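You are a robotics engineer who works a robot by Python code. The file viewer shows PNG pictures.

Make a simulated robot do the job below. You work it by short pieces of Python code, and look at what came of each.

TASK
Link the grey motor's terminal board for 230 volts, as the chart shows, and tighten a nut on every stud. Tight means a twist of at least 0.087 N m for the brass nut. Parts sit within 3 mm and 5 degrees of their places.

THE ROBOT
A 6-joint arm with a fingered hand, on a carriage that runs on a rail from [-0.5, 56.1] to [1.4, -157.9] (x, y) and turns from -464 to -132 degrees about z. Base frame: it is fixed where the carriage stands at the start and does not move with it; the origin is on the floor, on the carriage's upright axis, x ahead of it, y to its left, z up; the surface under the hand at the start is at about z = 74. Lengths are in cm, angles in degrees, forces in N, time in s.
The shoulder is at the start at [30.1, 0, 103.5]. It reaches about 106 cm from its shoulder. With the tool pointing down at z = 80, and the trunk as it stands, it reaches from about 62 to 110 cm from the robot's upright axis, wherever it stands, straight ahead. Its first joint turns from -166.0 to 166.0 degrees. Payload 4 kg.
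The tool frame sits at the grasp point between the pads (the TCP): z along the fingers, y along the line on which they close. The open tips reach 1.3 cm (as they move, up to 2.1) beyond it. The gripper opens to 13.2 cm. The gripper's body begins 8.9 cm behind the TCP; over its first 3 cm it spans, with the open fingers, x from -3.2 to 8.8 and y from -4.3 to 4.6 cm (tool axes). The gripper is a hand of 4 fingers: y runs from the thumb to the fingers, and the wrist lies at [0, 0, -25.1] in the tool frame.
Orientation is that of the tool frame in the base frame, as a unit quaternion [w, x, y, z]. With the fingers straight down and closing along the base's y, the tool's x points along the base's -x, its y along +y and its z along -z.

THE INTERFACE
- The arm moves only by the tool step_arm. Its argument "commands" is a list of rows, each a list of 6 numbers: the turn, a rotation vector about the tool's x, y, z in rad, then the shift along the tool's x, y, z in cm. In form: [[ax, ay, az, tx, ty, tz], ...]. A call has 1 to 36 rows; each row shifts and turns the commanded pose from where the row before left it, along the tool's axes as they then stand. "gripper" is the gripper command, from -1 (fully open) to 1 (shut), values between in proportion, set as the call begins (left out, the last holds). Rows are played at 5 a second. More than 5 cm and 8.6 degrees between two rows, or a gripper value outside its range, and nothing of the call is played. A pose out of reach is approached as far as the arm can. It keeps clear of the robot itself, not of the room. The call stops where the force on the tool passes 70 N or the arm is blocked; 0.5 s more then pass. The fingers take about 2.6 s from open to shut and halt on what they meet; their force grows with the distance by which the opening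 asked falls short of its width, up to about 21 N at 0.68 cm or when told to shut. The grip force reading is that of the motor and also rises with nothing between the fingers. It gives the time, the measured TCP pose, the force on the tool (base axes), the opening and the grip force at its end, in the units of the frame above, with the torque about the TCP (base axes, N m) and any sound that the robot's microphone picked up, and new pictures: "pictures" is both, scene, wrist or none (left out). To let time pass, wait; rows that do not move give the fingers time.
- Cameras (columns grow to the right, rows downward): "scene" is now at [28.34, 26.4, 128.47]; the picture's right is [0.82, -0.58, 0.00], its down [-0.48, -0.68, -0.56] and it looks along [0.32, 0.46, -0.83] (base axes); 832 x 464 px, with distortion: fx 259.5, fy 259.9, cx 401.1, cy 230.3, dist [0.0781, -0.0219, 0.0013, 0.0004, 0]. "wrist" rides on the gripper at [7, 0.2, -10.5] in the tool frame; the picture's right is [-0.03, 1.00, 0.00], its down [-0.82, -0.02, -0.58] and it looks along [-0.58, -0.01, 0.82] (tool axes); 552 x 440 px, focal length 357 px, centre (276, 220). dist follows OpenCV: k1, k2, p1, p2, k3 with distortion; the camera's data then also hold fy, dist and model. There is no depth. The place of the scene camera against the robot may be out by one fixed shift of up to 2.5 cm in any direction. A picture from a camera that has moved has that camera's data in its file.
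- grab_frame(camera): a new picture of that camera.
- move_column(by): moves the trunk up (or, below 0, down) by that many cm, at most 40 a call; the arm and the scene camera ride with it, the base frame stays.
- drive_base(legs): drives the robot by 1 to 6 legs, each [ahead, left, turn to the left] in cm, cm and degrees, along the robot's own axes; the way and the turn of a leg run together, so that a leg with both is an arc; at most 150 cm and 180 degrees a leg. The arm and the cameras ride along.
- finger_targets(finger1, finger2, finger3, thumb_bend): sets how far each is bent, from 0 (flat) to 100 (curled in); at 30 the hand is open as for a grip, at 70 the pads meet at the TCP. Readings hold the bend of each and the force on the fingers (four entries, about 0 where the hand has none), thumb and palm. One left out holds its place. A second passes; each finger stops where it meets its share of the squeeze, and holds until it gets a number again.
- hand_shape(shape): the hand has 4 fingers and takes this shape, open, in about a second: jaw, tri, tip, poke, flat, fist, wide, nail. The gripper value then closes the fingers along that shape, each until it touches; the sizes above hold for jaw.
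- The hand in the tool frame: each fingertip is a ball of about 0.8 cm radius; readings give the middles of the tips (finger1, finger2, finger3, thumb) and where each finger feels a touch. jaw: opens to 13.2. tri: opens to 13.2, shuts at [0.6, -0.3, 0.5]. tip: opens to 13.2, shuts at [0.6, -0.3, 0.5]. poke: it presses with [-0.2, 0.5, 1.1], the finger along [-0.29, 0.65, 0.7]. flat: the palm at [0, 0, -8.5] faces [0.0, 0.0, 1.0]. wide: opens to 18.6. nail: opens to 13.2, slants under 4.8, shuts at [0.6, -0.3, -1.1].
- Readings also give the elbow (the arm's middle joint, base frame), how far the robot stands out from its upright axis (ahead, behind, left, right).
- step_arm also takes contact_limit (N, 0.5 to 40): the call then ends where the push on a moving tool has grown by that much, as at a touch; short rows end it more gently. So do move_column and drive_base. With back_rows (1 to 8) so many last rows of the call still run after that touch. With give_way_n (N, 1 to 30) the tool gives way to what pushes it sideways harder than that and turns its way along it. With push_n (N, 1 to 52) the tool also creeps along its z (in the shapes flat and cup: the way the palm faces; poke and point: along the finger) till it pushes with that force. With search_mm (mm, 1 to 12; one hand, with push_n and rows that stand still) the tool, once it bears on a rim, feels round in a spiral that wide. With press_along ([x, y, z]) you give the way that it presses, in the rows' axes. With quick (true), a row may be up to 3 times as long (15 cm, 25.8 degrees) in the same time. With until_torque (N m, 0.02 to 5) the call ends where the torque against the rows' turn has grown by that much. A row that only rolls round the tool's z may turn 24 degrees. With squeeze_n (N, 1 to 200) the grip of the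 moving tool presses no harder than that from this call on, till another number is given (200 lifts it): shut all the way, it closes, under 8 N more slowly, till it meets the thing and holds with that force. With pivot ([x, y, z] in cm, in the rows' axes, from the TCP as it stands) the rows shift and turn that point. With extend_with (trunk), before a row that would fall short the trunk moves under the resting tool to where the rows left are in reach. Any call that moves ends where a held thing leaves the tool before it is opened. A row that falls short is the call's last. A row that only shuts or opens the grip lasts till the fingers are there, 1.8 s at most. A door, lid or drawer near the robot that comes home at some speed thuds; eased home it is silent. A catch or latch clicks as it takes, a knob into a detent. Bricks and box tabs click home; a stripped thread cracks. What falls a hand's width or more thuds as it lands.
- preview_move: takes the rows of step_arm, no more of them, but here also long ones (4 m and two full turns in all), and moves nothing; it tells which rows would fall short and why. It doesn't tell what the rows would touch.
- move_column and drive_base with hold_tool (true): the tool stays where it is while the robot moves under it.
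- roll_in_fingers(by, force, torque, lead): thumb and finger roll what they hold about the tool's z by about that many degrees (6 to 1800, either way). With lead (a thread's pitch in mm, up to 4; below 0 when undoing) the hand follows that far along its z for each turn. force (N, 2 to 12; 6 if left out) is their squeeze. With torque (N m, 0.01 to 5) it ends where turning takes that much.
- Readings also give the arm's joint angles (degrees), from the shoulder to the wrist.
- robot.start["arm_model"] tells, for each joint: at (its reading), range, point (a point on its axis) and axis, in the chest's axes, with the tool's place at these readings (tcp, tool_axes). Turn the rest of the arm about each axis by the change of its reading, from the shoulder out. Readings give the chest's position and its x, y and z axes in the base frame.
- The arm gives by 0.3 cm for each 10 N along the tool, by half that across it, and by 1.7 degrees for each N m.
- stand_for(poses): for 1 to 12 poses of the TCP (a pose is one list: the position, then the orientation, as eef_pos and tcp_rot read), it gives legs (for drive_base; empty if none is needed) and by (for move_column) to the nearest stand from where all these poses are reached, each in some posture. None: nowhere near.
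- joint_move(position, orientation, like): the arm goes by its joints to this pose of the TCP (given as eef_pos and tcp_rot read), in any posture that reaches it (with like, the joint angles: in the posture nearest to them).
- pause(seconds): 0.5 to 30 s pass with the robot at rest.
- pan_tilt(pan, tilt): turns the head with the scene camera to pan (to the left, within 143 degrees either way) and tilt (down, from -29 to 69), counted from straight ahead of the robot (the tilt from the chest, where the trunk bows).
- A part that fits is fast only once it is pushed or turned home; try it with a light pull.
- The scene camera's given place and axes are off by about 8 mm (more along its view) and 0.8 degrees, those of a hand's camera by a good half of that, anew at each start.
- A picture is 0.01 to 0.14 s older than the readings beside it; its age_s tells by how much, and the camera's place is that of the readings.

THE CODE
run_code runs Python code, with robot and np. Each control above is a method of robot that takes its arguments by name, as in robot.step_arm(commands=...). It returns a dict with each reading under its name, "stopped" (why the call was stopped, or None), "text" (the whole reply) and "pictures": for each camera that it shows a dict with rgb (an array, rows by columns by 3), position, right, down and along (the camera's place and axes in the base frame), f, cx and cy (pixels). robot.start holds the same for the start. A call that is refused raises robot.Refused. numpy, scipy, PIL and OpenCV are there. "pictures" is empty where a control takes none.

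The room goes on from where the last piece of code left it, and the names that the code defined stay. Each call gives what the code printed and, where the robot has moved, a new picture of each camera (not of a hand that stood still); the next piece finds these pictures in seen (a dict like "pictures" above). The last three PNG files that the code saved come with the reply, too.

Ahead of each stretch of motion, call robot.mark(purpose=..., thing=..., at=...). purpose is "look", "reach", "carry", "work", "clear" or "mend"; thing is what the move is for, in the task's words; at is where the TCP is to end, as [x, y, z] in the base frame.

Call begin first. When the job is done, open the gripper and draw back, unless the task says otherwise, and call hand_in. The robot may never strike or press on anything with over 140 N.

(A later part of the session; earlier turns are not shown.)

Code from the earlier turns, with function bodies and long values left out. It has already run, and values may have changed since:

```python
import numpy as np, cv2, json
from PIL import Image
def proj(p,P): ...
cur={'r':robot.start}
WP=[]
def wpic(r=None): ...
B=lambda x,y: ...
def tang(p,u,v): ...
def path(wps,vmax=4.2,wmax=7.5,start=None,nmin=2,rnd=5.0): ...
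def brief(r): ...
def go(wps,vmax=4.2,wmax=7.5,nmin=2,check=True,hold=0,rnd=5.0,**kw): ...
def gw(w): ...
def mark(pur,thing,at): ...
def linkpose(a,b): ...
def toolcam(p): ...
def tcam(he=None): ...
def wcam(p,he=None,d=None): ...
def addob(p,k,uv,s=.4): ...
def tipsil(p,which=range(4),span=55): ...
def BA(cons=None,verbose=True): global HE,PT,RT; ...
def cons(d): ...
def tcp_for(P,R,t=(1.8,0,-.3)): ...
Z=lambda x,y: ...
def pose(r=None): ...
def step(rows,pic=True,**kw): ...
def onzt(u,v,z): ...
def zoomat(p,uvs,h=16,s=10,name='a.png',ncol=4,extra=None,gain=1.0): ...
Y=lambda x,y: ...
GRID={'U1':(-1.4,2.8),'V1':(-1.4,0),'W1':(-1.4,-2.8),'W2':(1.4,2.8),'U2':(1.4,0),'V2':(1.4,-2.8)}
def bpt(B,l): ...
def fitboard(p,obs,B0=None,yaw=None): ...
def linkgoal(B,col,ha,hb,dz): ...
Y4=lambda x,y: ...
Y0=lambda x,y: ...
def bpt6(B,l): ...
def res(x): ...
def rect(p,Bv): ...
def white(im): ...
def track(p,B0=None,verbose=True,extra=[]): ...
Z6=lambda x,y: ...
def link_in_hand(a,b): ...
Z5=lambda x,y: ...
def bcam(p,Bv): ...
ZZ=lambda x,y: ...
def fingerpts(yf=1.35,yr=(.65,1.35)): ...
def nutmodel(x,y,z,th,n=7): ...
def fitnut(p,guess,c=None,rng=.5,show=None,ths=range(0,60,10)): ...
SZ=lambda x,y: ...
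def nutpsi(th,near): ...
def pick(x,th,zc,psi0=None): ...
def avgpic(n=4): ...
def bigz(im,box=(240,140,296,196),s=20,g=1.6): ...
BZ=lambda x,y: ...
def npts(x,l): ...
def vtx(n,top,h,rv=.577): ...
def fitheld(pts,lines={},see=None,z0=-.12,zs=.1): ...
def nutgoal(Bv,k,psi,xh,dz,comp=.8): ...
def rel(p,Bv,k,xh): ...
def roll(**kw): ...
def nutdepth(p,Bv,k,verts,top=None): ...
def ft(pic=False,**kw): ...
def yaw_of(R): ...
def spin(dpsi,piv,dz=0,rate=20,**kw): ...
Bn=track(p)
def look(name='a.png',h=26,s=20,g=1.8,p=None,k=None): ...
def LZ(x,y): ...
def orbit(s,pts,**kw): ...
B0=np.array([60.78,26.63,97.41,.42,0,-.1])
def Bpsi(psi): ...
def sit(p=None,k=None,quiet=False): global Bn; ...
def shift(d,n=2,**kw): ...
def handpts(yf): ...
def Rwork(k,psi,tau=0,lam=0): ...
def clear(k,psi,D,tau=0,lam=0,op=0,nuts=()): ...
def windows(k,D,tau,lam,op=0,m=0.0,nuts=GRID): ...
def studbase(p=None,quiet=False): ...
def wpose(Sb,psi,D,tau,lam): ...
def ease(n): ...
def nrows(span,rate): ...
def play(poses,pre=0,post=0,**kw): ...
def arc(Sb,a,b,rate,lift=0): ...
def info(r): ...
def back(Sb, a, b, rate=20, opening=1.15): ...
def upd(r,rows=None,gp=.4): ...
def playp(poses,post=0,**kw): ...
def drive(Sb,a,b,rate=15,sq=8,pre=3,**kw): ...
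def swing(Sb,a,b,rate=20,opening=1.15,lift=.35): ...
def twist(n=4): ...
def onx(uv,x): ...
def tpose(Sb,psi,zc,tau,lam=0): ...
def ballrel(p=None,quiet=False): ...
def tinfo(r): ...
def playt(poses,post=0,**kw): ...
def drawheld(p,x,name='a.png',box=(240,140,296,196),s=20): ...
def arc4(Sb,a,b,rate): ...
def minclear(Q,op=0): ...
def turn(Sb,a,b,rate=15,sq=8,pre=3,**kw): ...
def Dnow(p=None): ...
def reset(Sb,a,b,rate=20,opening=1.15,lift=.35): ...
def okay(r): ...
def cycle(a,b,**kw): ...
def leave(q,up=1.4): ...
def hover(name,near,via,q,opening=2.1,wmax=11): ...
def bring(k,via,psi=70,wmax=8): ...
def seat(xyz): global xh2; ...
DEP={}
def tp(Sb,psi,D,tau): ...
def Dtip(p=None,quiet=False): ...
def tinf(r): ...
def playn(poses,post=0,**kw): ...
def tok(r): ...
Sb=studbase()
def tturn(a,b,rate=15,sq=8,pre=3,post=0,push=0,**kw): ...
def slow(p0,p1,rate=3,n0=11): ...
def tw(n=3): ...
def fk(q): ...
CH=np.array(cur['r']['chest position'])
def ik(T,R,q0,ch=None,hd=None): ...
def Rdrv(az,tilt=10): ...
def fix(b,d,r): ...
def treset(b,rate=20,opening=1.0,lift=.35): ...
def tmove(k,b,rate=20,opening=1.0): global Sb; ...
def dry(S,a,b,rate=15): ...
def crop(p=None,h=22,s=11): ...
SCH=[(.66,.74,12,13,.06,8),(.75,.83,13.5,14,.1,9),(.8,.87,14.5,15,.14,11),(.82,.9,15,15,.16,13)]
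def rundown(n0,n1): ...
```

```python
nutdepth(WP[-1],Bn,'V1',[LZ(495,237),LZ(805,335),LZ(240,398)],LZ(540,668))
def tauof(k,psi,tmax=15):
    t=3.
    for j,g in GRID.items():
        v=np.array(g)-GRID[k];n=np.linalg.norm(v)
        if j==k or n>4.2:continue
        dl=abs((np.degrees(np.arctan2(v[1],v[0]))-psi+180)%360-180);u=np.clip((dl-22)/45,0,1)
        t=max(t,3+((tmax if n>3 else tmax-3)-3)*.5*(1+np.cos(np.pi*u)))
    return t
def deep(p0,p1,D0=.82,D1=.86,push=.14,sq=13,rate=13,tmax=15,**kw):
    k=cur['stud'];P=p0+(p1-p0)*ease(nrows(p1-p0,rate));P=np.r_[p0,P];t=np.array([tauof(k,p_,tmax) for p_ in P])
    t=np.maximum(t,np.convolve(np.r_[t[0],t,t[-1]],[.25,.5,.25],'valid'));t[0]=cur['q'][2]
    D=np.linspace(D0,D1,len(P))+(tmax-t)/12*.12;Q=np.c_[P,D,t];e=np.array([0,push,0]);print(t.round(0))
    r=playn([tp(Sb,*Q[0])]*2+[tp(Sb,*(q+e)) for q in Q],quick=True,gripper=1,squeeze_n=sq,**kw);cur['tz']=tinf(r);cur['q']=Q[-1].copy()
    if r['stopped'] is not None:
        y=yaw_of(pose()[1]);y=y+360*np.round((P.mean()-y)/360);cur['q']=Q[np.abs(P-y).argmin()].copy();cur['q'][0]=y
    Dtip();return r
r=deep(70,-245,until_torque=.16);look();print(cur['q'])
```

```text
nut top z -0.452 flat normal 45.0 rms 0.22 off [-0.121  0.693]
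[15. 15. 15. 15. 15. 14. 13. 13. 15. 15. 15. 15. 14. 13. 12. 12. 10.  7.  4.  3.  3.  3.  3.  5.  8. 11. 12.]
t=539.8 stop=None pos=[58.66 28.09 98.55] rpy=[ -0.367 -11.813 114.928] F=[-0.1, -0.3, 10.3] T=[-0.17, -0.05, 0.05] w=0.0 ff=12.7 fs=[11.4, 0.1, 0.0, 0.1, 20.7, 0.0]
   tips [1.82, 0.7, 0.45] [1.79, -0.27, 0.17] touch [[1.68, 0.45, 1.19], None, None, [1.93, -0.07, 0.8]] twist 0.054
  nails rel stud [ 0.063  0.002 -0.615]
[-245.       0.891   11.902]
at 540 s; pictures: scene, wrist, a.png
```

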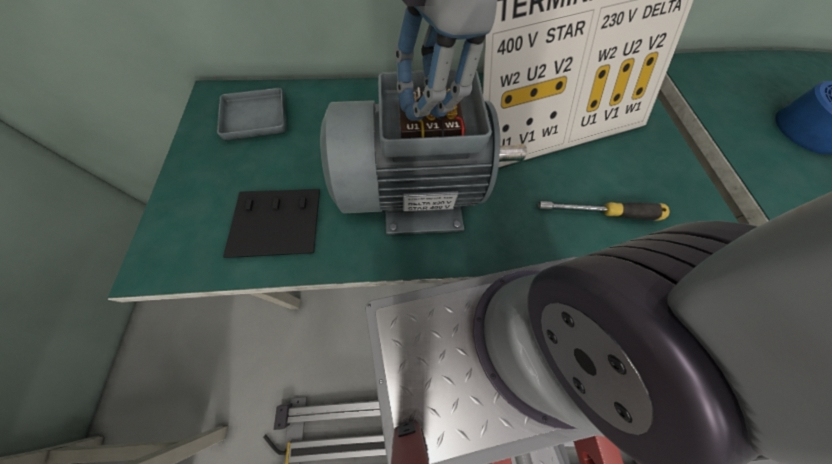

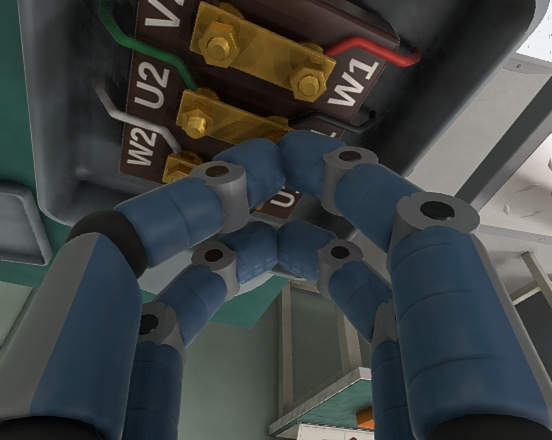

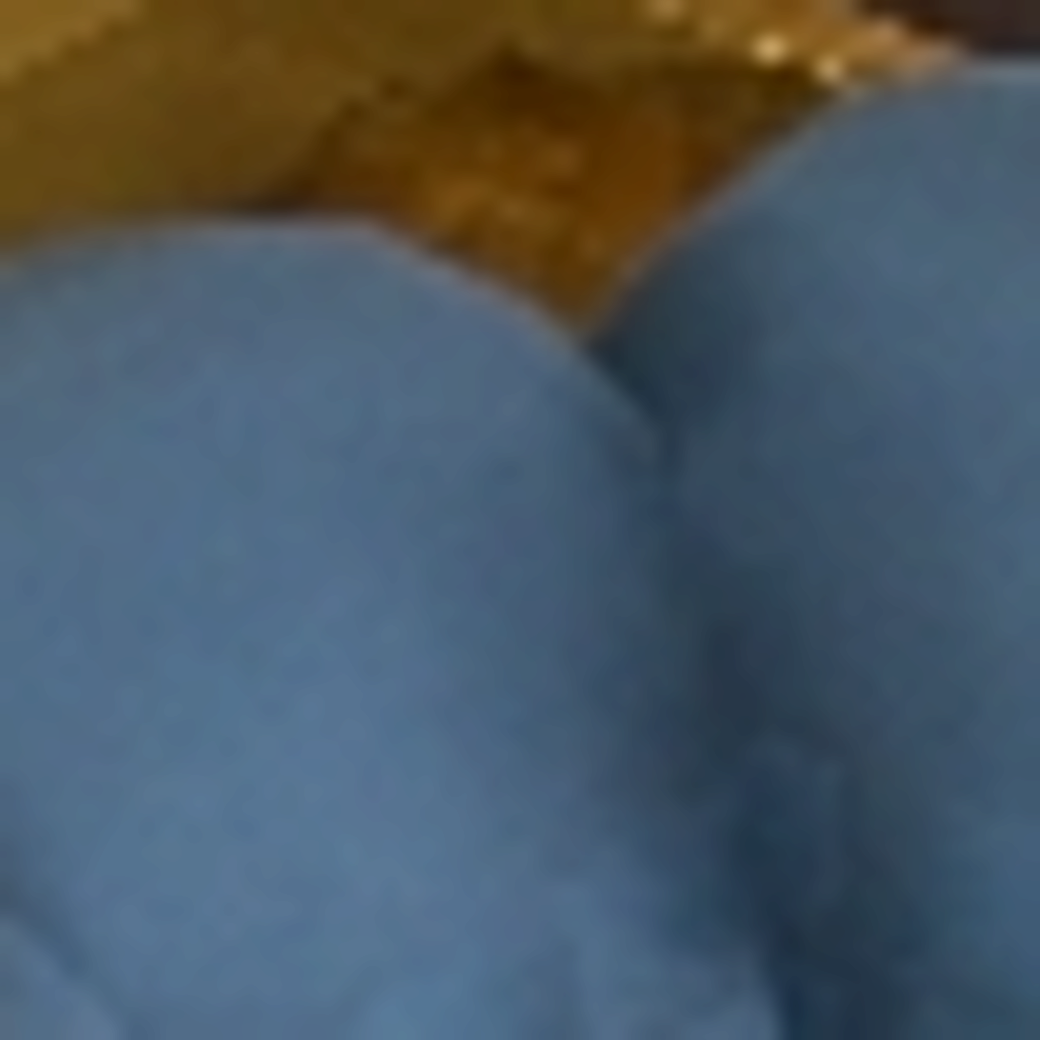

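```python
r=tmove('W1',(70,.66,12));look();look('b.png',k='V1')
```

```text
t=546.5 stop=None pos=[59.94 25.28 98.46] rpy=[ -0.07  -12.293  70.105] F=[-0.4, -0.1, 0.4] T=[0.05, -0.01, 0.01] w=1.07 ff=0.0 fs=[0.0, 0.0, 0.0, 0.1, 0.0, 0.0]
  nails rel stud [ 0.021  0.037 -0.662]
at 546 s; pictures: scene, wrist, a.png, b.png
```

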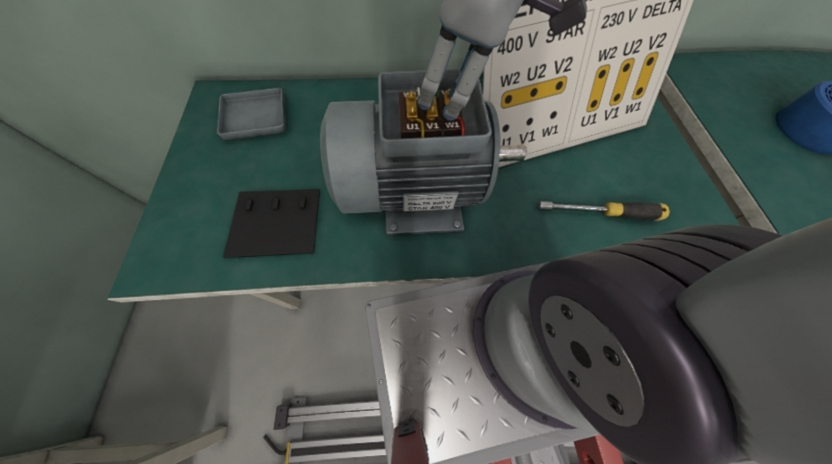

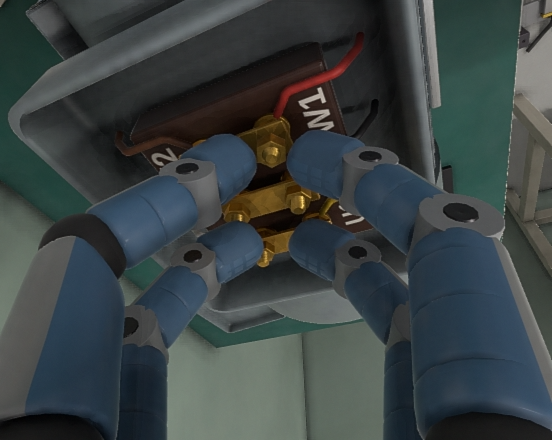

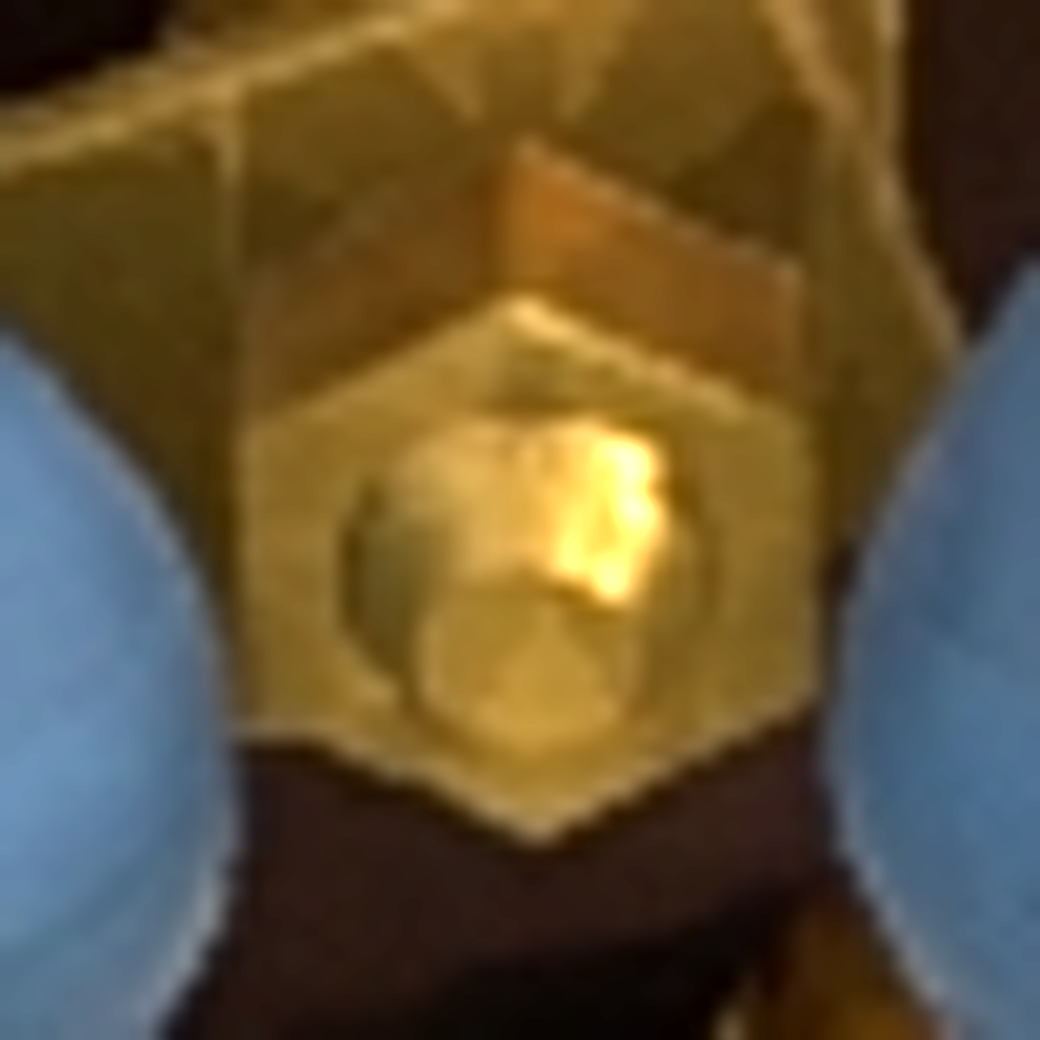

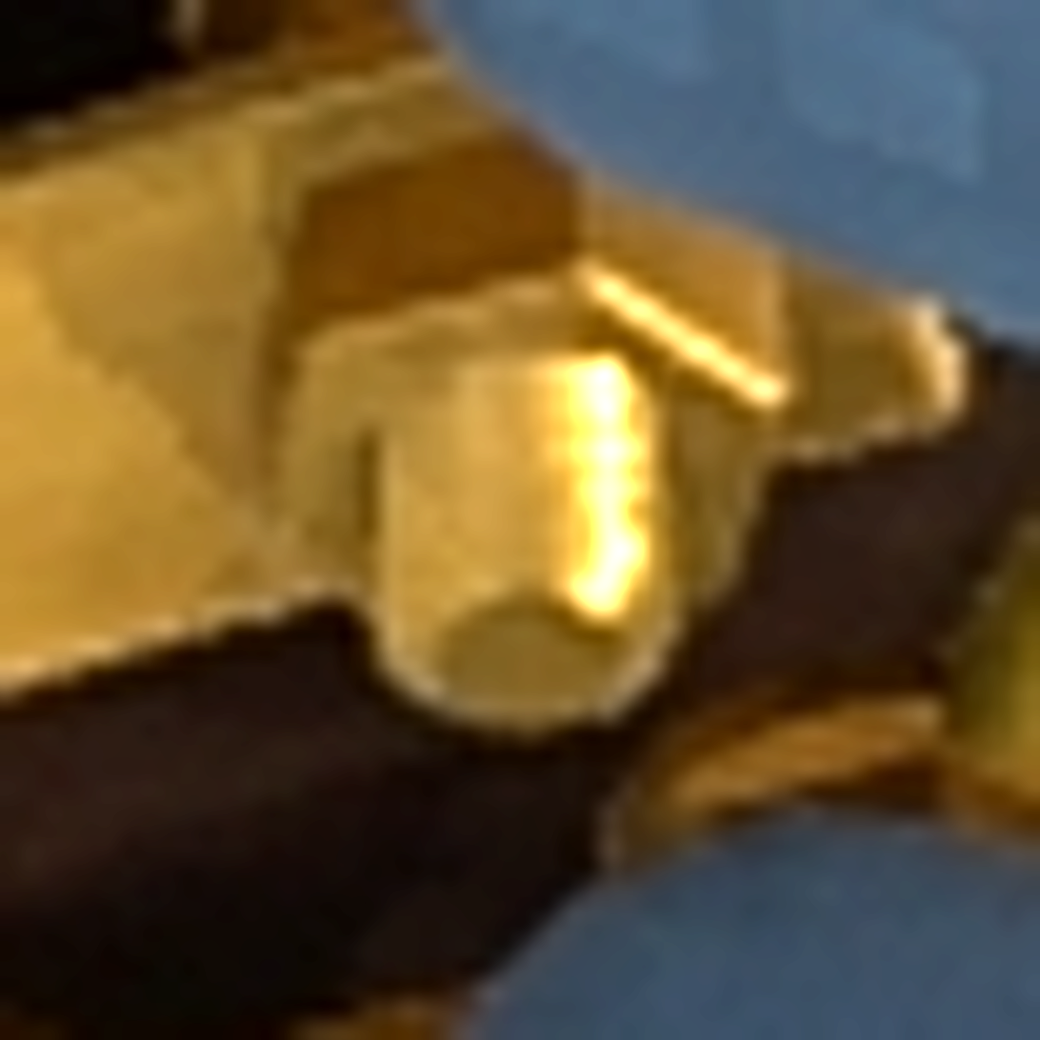

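```python
DEP['V1']=nutdepth(WP[-1],Bn,'V1',[LZ(585,268),LZ(785,398),LZ(305,350)],LZ(532,660))
def rundown2(sch):
    ims=[]
    for i,(D0,D1,tm,pu,sq) in enumerate(sch):
        r=deep(70,-230,D0=D0,D1=D1,push=pu,sq=sq,tmax=tm,rate=15,until_torque=.18);ims.append(crop())
        if r['stopped'] is not None or r['finger_force']<3 or np.linalg.norm(r['wrist_force'])>13:break
        D,t=(sch[i+1][0],sch[i+1][2]) if i+1<len(sch) else (.82,15)
        t=tauof(cur['stud'],70,t);rs(D,t);ims.append(crop())
    while len(ims)%2:ims.append(ims[0]*0)
    Image.fromarray(np.vstack([np.hstack(ims[0::2]),np.hstack(ims[1::2])])).save('b.png');look()
def rs(D,t,psi=70): return treset((psi,D,t),lift=.35+max(0,(13-min(t,cur['q'][2])))*.05)
print([round(tauof('W1',p_)) for p_ in range(70,-231,-30)],[round(tauof('V2',p_)) for p_ in range(70,-231,-30)])
rundown2([(.66,.7,13,.06,8),(.74,.79,14,.08,9),(.8,.84,15,.1,10)])
```

```text
nut top z -0.528 flat normal 28.4 rms 0.23 off [-0.62   0.617]
[15, 15, 13, 12, 6, 3, 3, 3, 3, 3, 9] [12, 6, 3, 3, 3, 3, 3, 9, 12, 15, 15]
[12. 13. 13. 13. 13. 11. 10. 10.  8.  5.  3.  3.  3.  3.  3.  3.  3.  3.  3.  3.  4.  6.  8.]
t=552.3 stop=None pos=[58.14 25.15 98.48] rpy=[ -0.348  -7.377 129.871] F=[-1.8, 1.1, 3.5] T=[-0.04, -0.04, -0.01] w=0.01 ff=8.6 fs=[8.6, 0.0, 0.0, 0.0, 7.0, 0.1]
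   tips [1.8, 0.62, 0.33] [1.79, -0.47, 0.39] touch [[1.9, 0.39, 1.07], None, None, [2.04, -0.49, 1.2]] twist 0.002
  nails rel stud [-0.028 -0.03  -0.664]
t=557.6 stop=None pos=[59.82 25.27 98.68] rpy=[ -0.27  -14.153  70.33 ] F=[0.1, -0.4, 0.1] T=[0.02, -0.05, 0.0] w=1.0 ff=0.0 fs=[0.0, 0.0, 0.0, 0.1, 0.1, 0.1]
  nails rel stud [ 0.082 -0.01  -0.702]
[14. 14. 14. 14. 14. 12. 11. 11.  9.  6.  4.  3.  3.  3.  3.  3.  3.  3.  3.  3.  4.  6.  8.]
t=563.4 stop=None pos=[58.13 25.02 98.47] rpy=[ -0.279  -8.101 130.076] F=[0.9, -2.6, 5.5] T=[-0.09, -0.06, 0.0] w=0.02 ff=9.5 fs=[9.5, 0.1, 0.1, 0.0, 9.8, 0.0]
   tips [1.76, 0.61, 0.41] [1.94, -0.59, 0.34] touch [[1.89, 0.35, 1.16], None, None, [1.99, -0.48, 1.13]] twist 0.017
  nails rel stud [ 0.    -0.067 -0.726]
t=568.9 stop=None pos=[59.96 25.28 98.51] rpy=[  0.162 -15.243  69.763] F=[0.2, 0.3, 0.1] T=[0.0, -0.03, 0.0] w=0.94 ff=0.1 fs=[0.0, 0.0, 0.0, 0.0, 0.1, 0.0]
  nails rel stud [-0.029  0.051 -0.777]
[15. 15. 15. 15. 15. 13. 12. 12. 10.  6.  4.  3.  3.  3.  3.  3.  3.  3.  3.  3.  4.  7.  9.]
t=574.6 stop=None pos=[58.14 25.28 98.39] rpy=[ -0.426  -8.662 130.45 ] F=[-4.0, 5.3, 7.4] T=[-0.08, -0.04, 0.0] w=0.0 ff=5.1 fs=[5.0, 0.0, 0.0, 0.0, 10.6, 0.0]
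   tips [1.8, 0.72, 0.35] [1.7, -0.49, 0.35] touch [[1.96, 0.5, 1.23], None, None, [1.97, -0.2, 0.72]] twist -0.006
track failed
t=581.1 stop=None pos=[59.79 25.11 98.48] rpy=[ -0.444 -15.008  70.26 ] F=[0.3, 0.9, -0.4] T=[0.01, 0.0, 0.0] w=1.02 ff=0.2 fs=[0.0, 0.0, 0.1, 0.0, 0.1, 0.1]
track failed
at 581 s; pictures: scene, wrist, b.png, a.png
```

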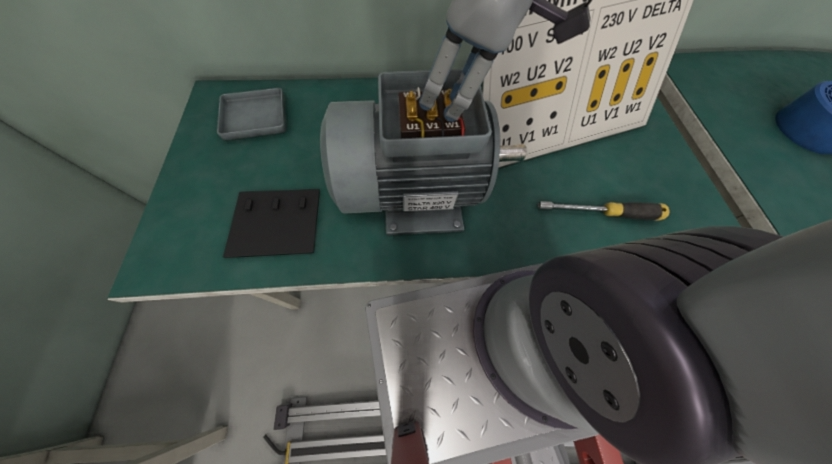

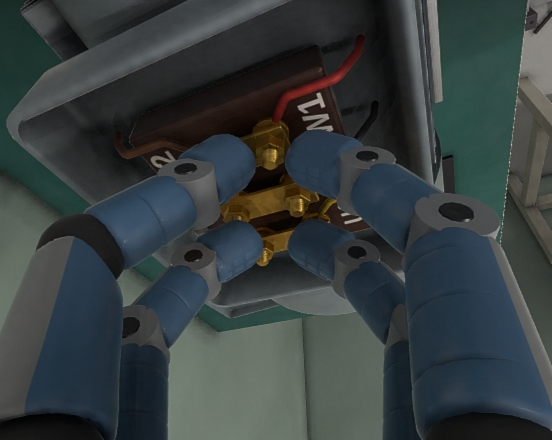

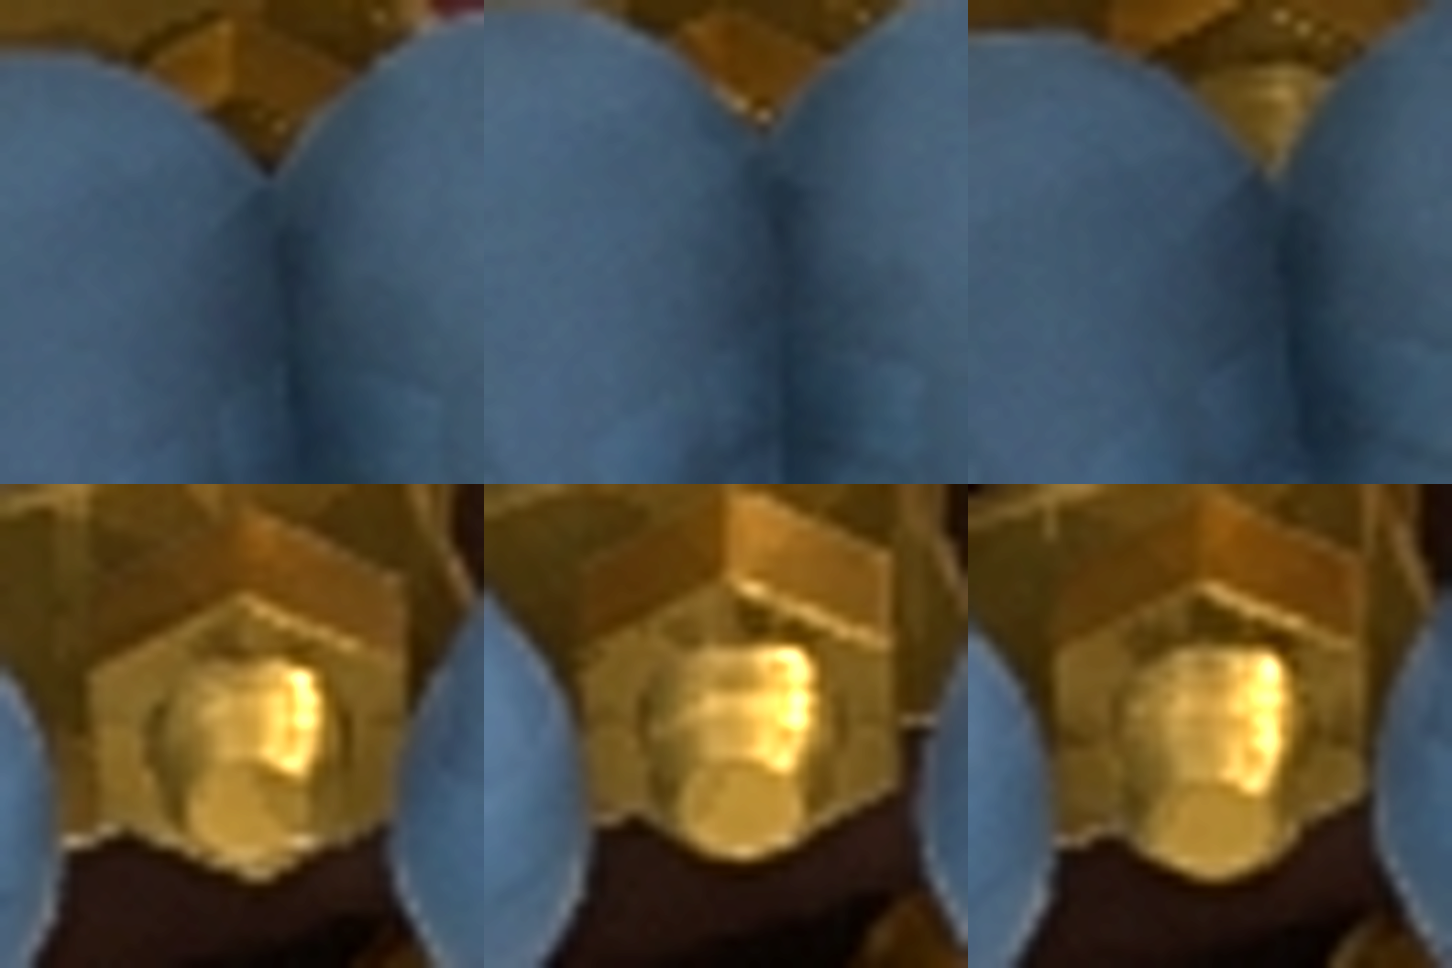

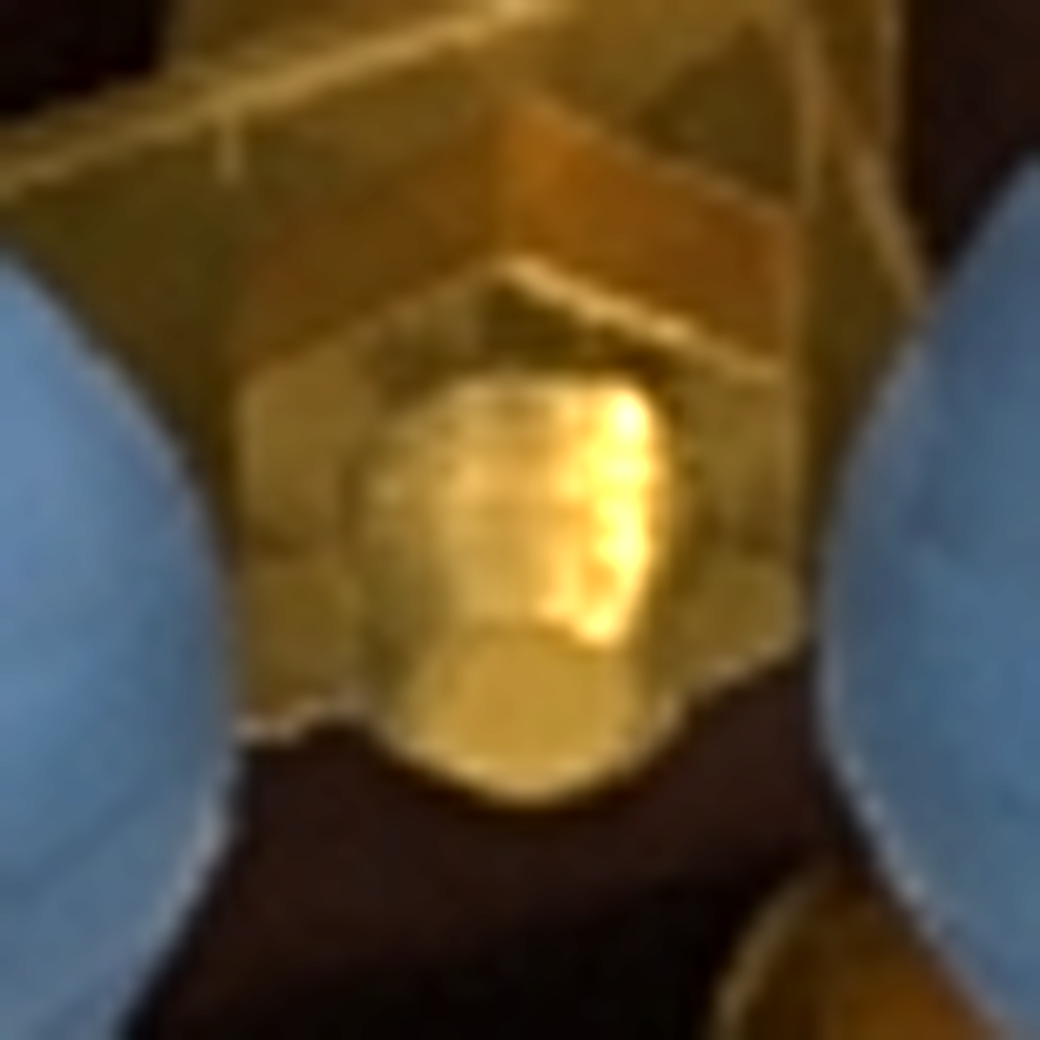

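```python
Bn=Bpsi(70);look()
nutdepth(WP[-1],Bn,'W1',[LZ(505,258),LZ(795,385),LZ(240,390),LZ(800,640)],LZ(525,702))
r=deep(70,-245,D0=.82,D1=.86,push=.12,sq=13,until_torque=.14);look();print(cur['q'])
```

```text
nut top z -0.483 flat normal 39.0 rms 0.45 off [-1.032  2.53 ]
[15. 15. 15. 15. 15. 14. 12. 12. 12. 10.  6.  4.  3.  3.  3.  3.  3.  3.  3.  3.  3.  3.  3.  5.  8. 11. 12.]
t=588.0 stop=None pos=[58.55 25.2  98.73] rpy=[ -0.006 -11.56  115.208] F=[-1.9, 1.8, 13.3] T=[-0.16, 0.01, 0.03] w=0.01 ff=13.2 fs=[11.7, 0.1, 0.1, 0.0, 20.6, 0.0]
   tips [1.81, 0.54, 0.64] [1.7, -0.33, 0.2] touch [[1.9, 0.41, 1.36], None, None, [1.91, -0.17, 0.88]] twist 0.046
track failed
[-245.       0.891   11.902]
at 588 s; pictures: scene, wrist, a.png
```

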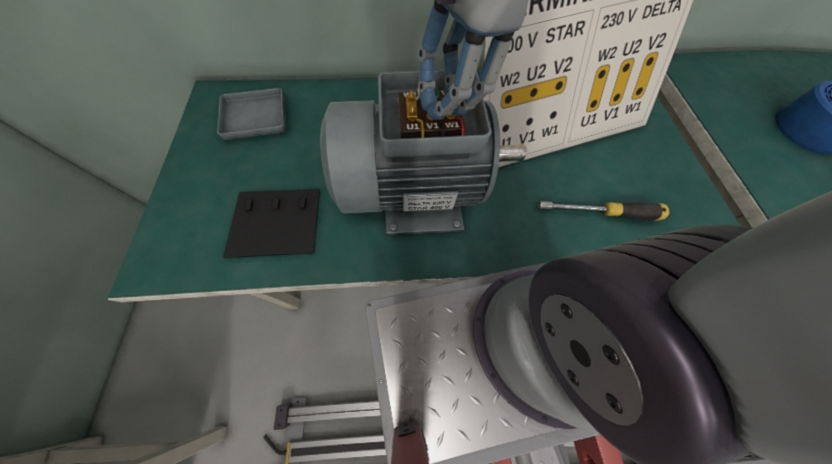

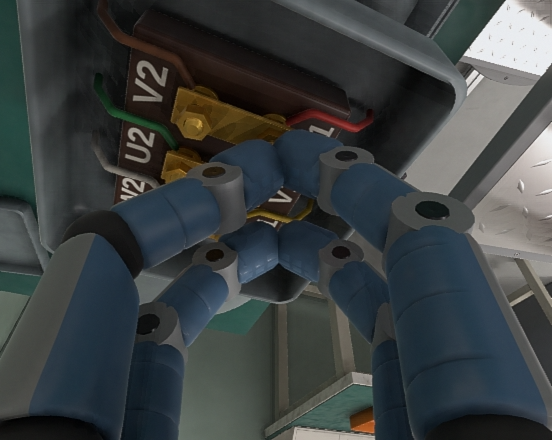

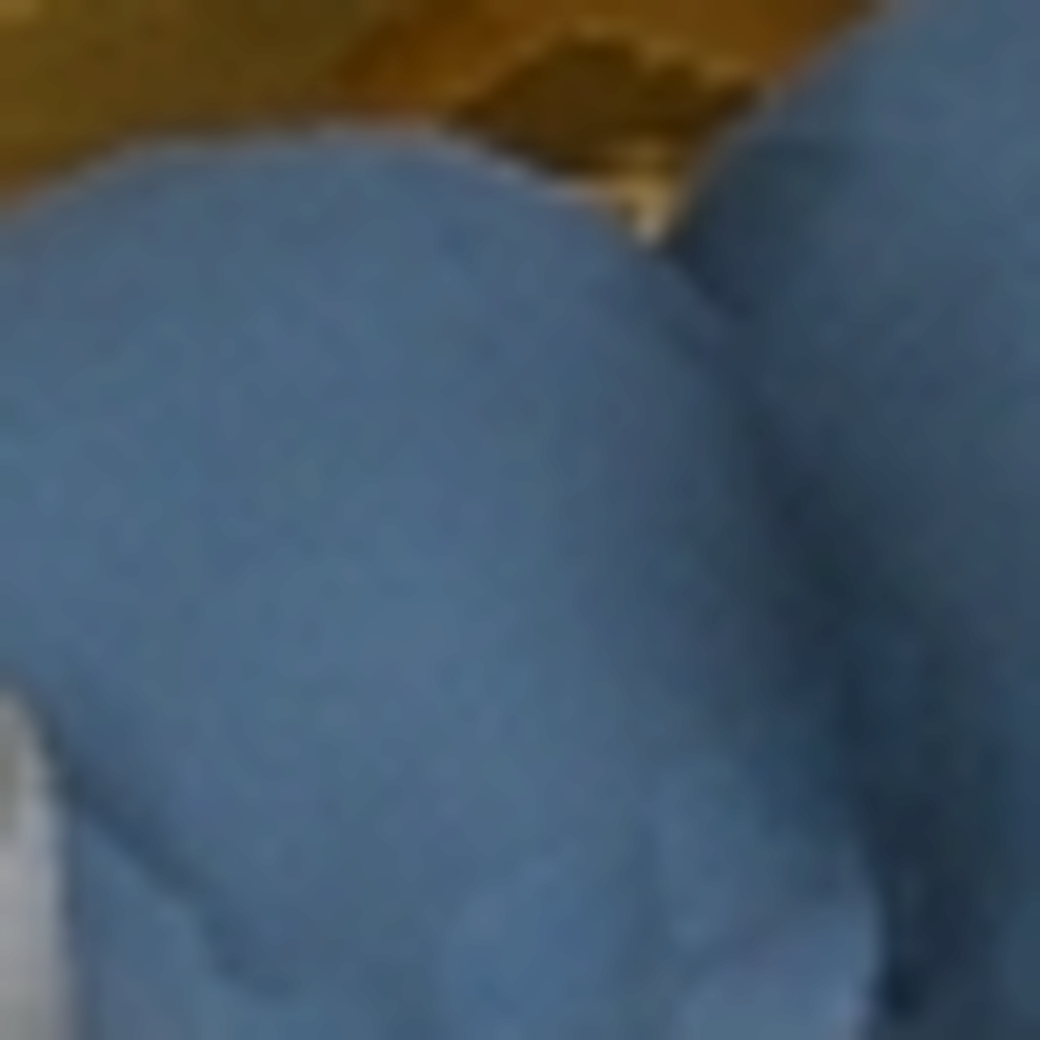

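```python
r=tmove('V2',(70,.66,10));look();look('b.png',k='W1')
```

```text
t=594.7 stop=None pos=[62.78 25.34 98.62] rpy=[ -0.251 -10.343  70.148] F=[-0.3, 0.5, -0.7] T=[-0.01, -0.01, -0.02] w=0.92 ff=0.1 fs=[0.0, 0.0, 0.0, 0.0, 0.0, 0.0]
  nails rel stud [ 0.02   0.004 -0.559]
at 595 s; pictures: scene, wrist, a.png, b.png
```

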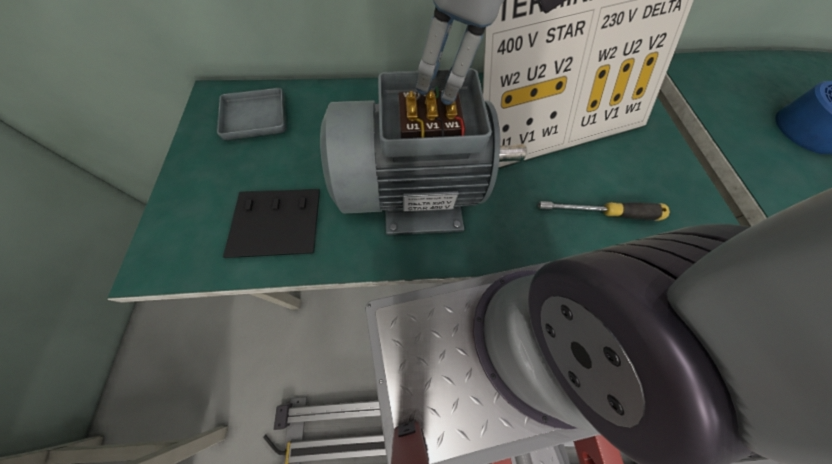

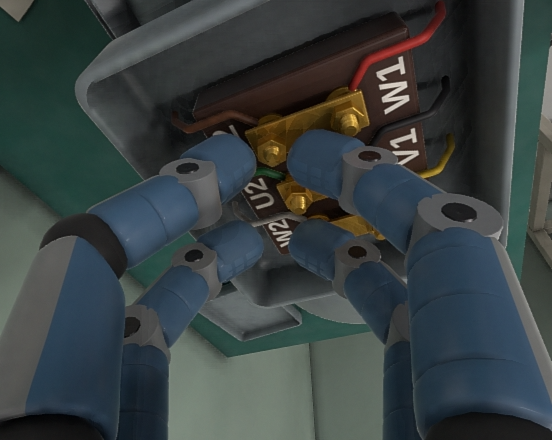

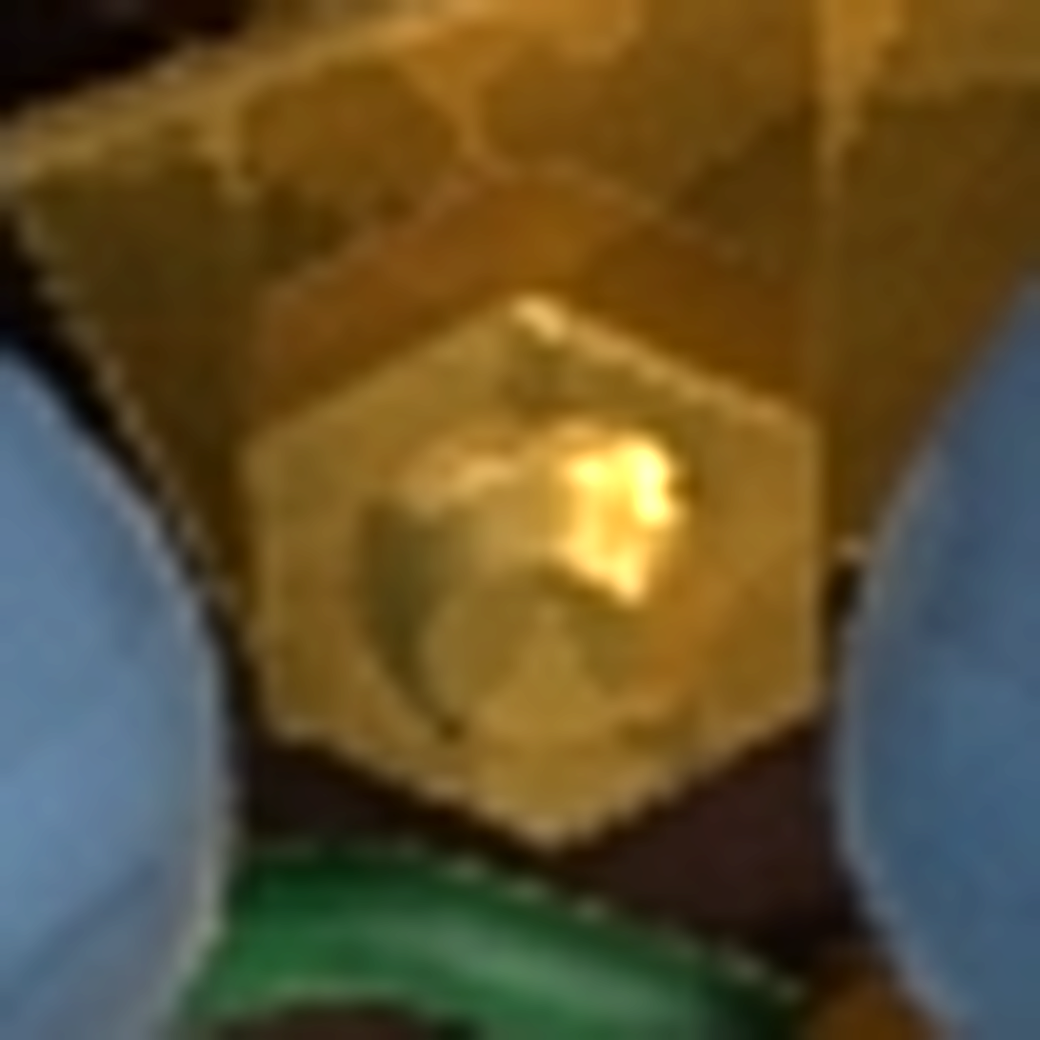

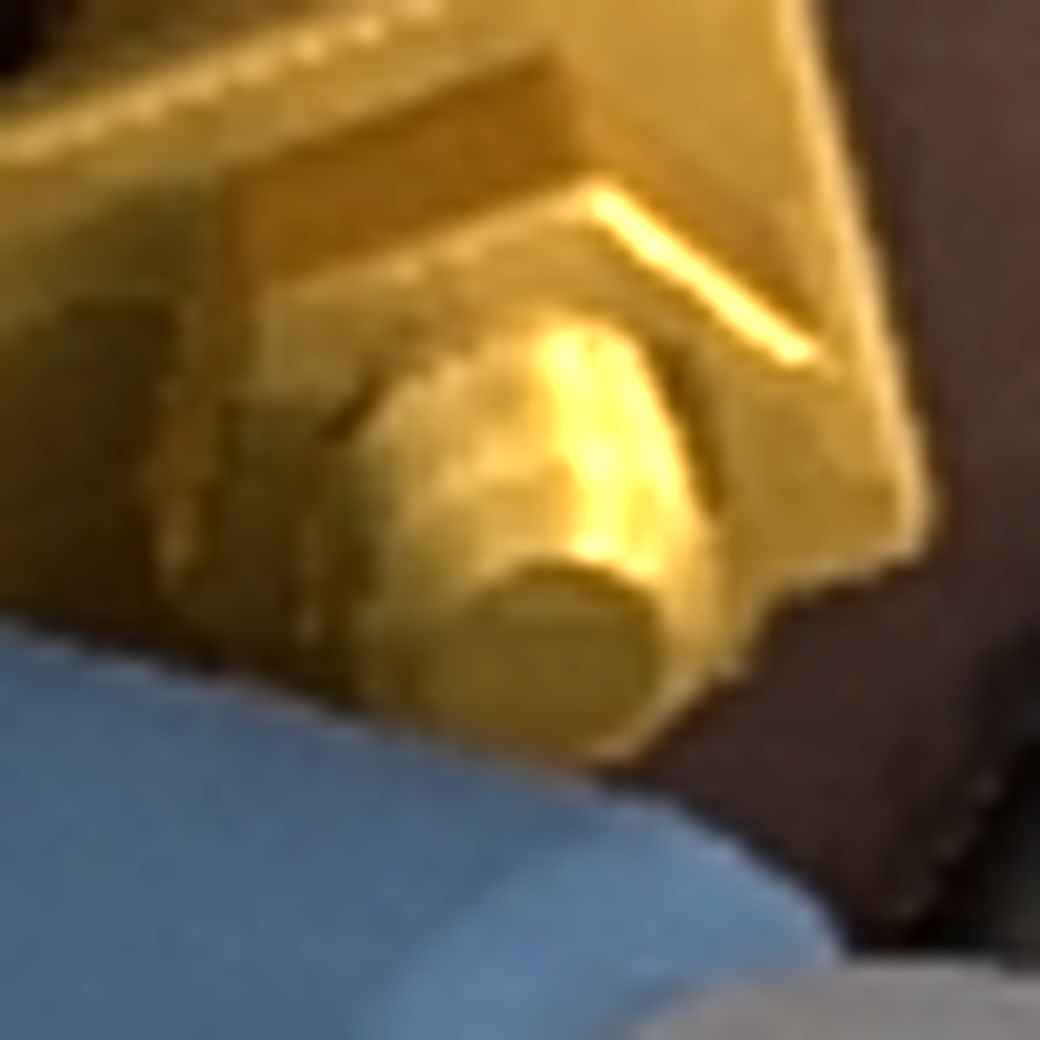

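```python
DEP['W1']=nutdepth(WP[-1],Bn,'W1',[LZ(600,183),LZ(825,365),LZ(250,300)],LZ(545,660))
rundown2([(.66,.7,13,.06,8),(.74,.79,14,.08,9),(.8,.84,15,.1,10)])
```

```text
nut top z -0.537 flat normal 30.5 rms 0.37 off [-0.578  1.067]
[10. 10.  7.  5.  3.  3.  3.  3.  3.  3.  3.  3.  3.  3.  4.  7. 10. 10. 11. 12. 13. 13. 13.]
t=600.0 stop=None pos=[61.22 25.04 98.57] rpy=[ -0.041 -12.685 130.019] F=[-0.8, 0.3, 4.9] T=[-0.06, -0.02, -0.02] w=0.01 ff=7.9 fs=[8.1, 0.0, 0.0, 0.0, 8.2, 0.0]
   tips [1.81, 0.71, 0.37] [1.76, -0.54, 0.36] touch [[1.84, 0.4, 1.11], None, None, [2.03, -0.49, 1.17]] twist -0.013
  nails rel stud [-0.027 -0.015 -0.678]
t=605.5 stop=None pos=[62.68 25.24 98.48] rpy=[  0.091 -11.275  70.022] F=[0.0, 0.5, 0.4] T=[-0.01, -0.03, -0.04] w=1.07 ff=0.0 fs=[0.0, 0.0, 0.1, 0.0, 0.1, 0.0]
  nails rel stud [-0.024 -0.085 -0.706]
[11. 11.  8.  5.  3.  3.  3.  3.  3.  3.  3.  3.  3.  3.  5.  7. 11. 11. 12. 13. 14. 14. 14.]
t=611.4 stop=None pos=[61.22 25.   98.5 ] rpy=[  0.197 -13.988 129.893] F=[-4.1, -0.1, 6.3] T=[-0.09, 0.03, -0.05] w=0.06 ff=9.0 fs=[12.6, 0.1, 0.0, 0.0, 5.4, 0.0]
   tips [1.82, 0.65, 0.33] [1.81, -0.54, 0.33] touch [[1.72, 0.49, 1.26], None, None, [2.03, -0.46, 1.16]] twist -0.000
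  nails rel stud [-0.033 -0.028 -0.764]
t=616.8 stop=None pos=[62.63 25.41 98.37] rpy=[ -0.232 -12.32   70.122] F=[-0.2, 0.2, 0.4] T=[-0.01, 0.02, 0.0] w=1.08 ff=0.0 fs=[0.0, 0.1, 0.0, 0.0, 0.0, 0.0]
  nails rel stud [ 0.042 -0.036 -0.841]
[12. 12.  8.  5.  3.  3.  3.  3.  3.  3.  3.  3.  3.  3.  5.  8. 12. 12. 12. 14. 15. 15. 15.]
t=622.8 stop=None pos=[61.16 25.05 98.57] rpy=[ -0.178 -15.161 130.151] F=[-3.8, -0.3, 5.9] T=[-0.12, 0.01, -0.06] w=0.0 ff=10.0 fs=[12.6, 0.1, 0.0, 0.1, 7.6, 0.0]
   tips [1.79, 0.66, 0.43] [1.79, -0.36, 0.47] touch [[1.91, 0.46, 1.25], None, None, [1.95, -0.3, 0.97]] twist -0.013
  nails rel stud [-0.026  0.044 -0.748]
t=628.0 stop=None pos=[62.8  25.38 98.53] rpy=[ -0.204 -12.479  70.12 ] F=[0.2, -0.3, -1.0] T=[0.02, 0.01, 0.02] w=1.0 ff=0.0 fs=[0.0, 0.0, 0.0, 0.0, 0.0, 0.0]
  nails rel stud [ 0.052  0.046 -0.8  ]
at 628 s; pictures: scene, wrist, b.png, a.png
```

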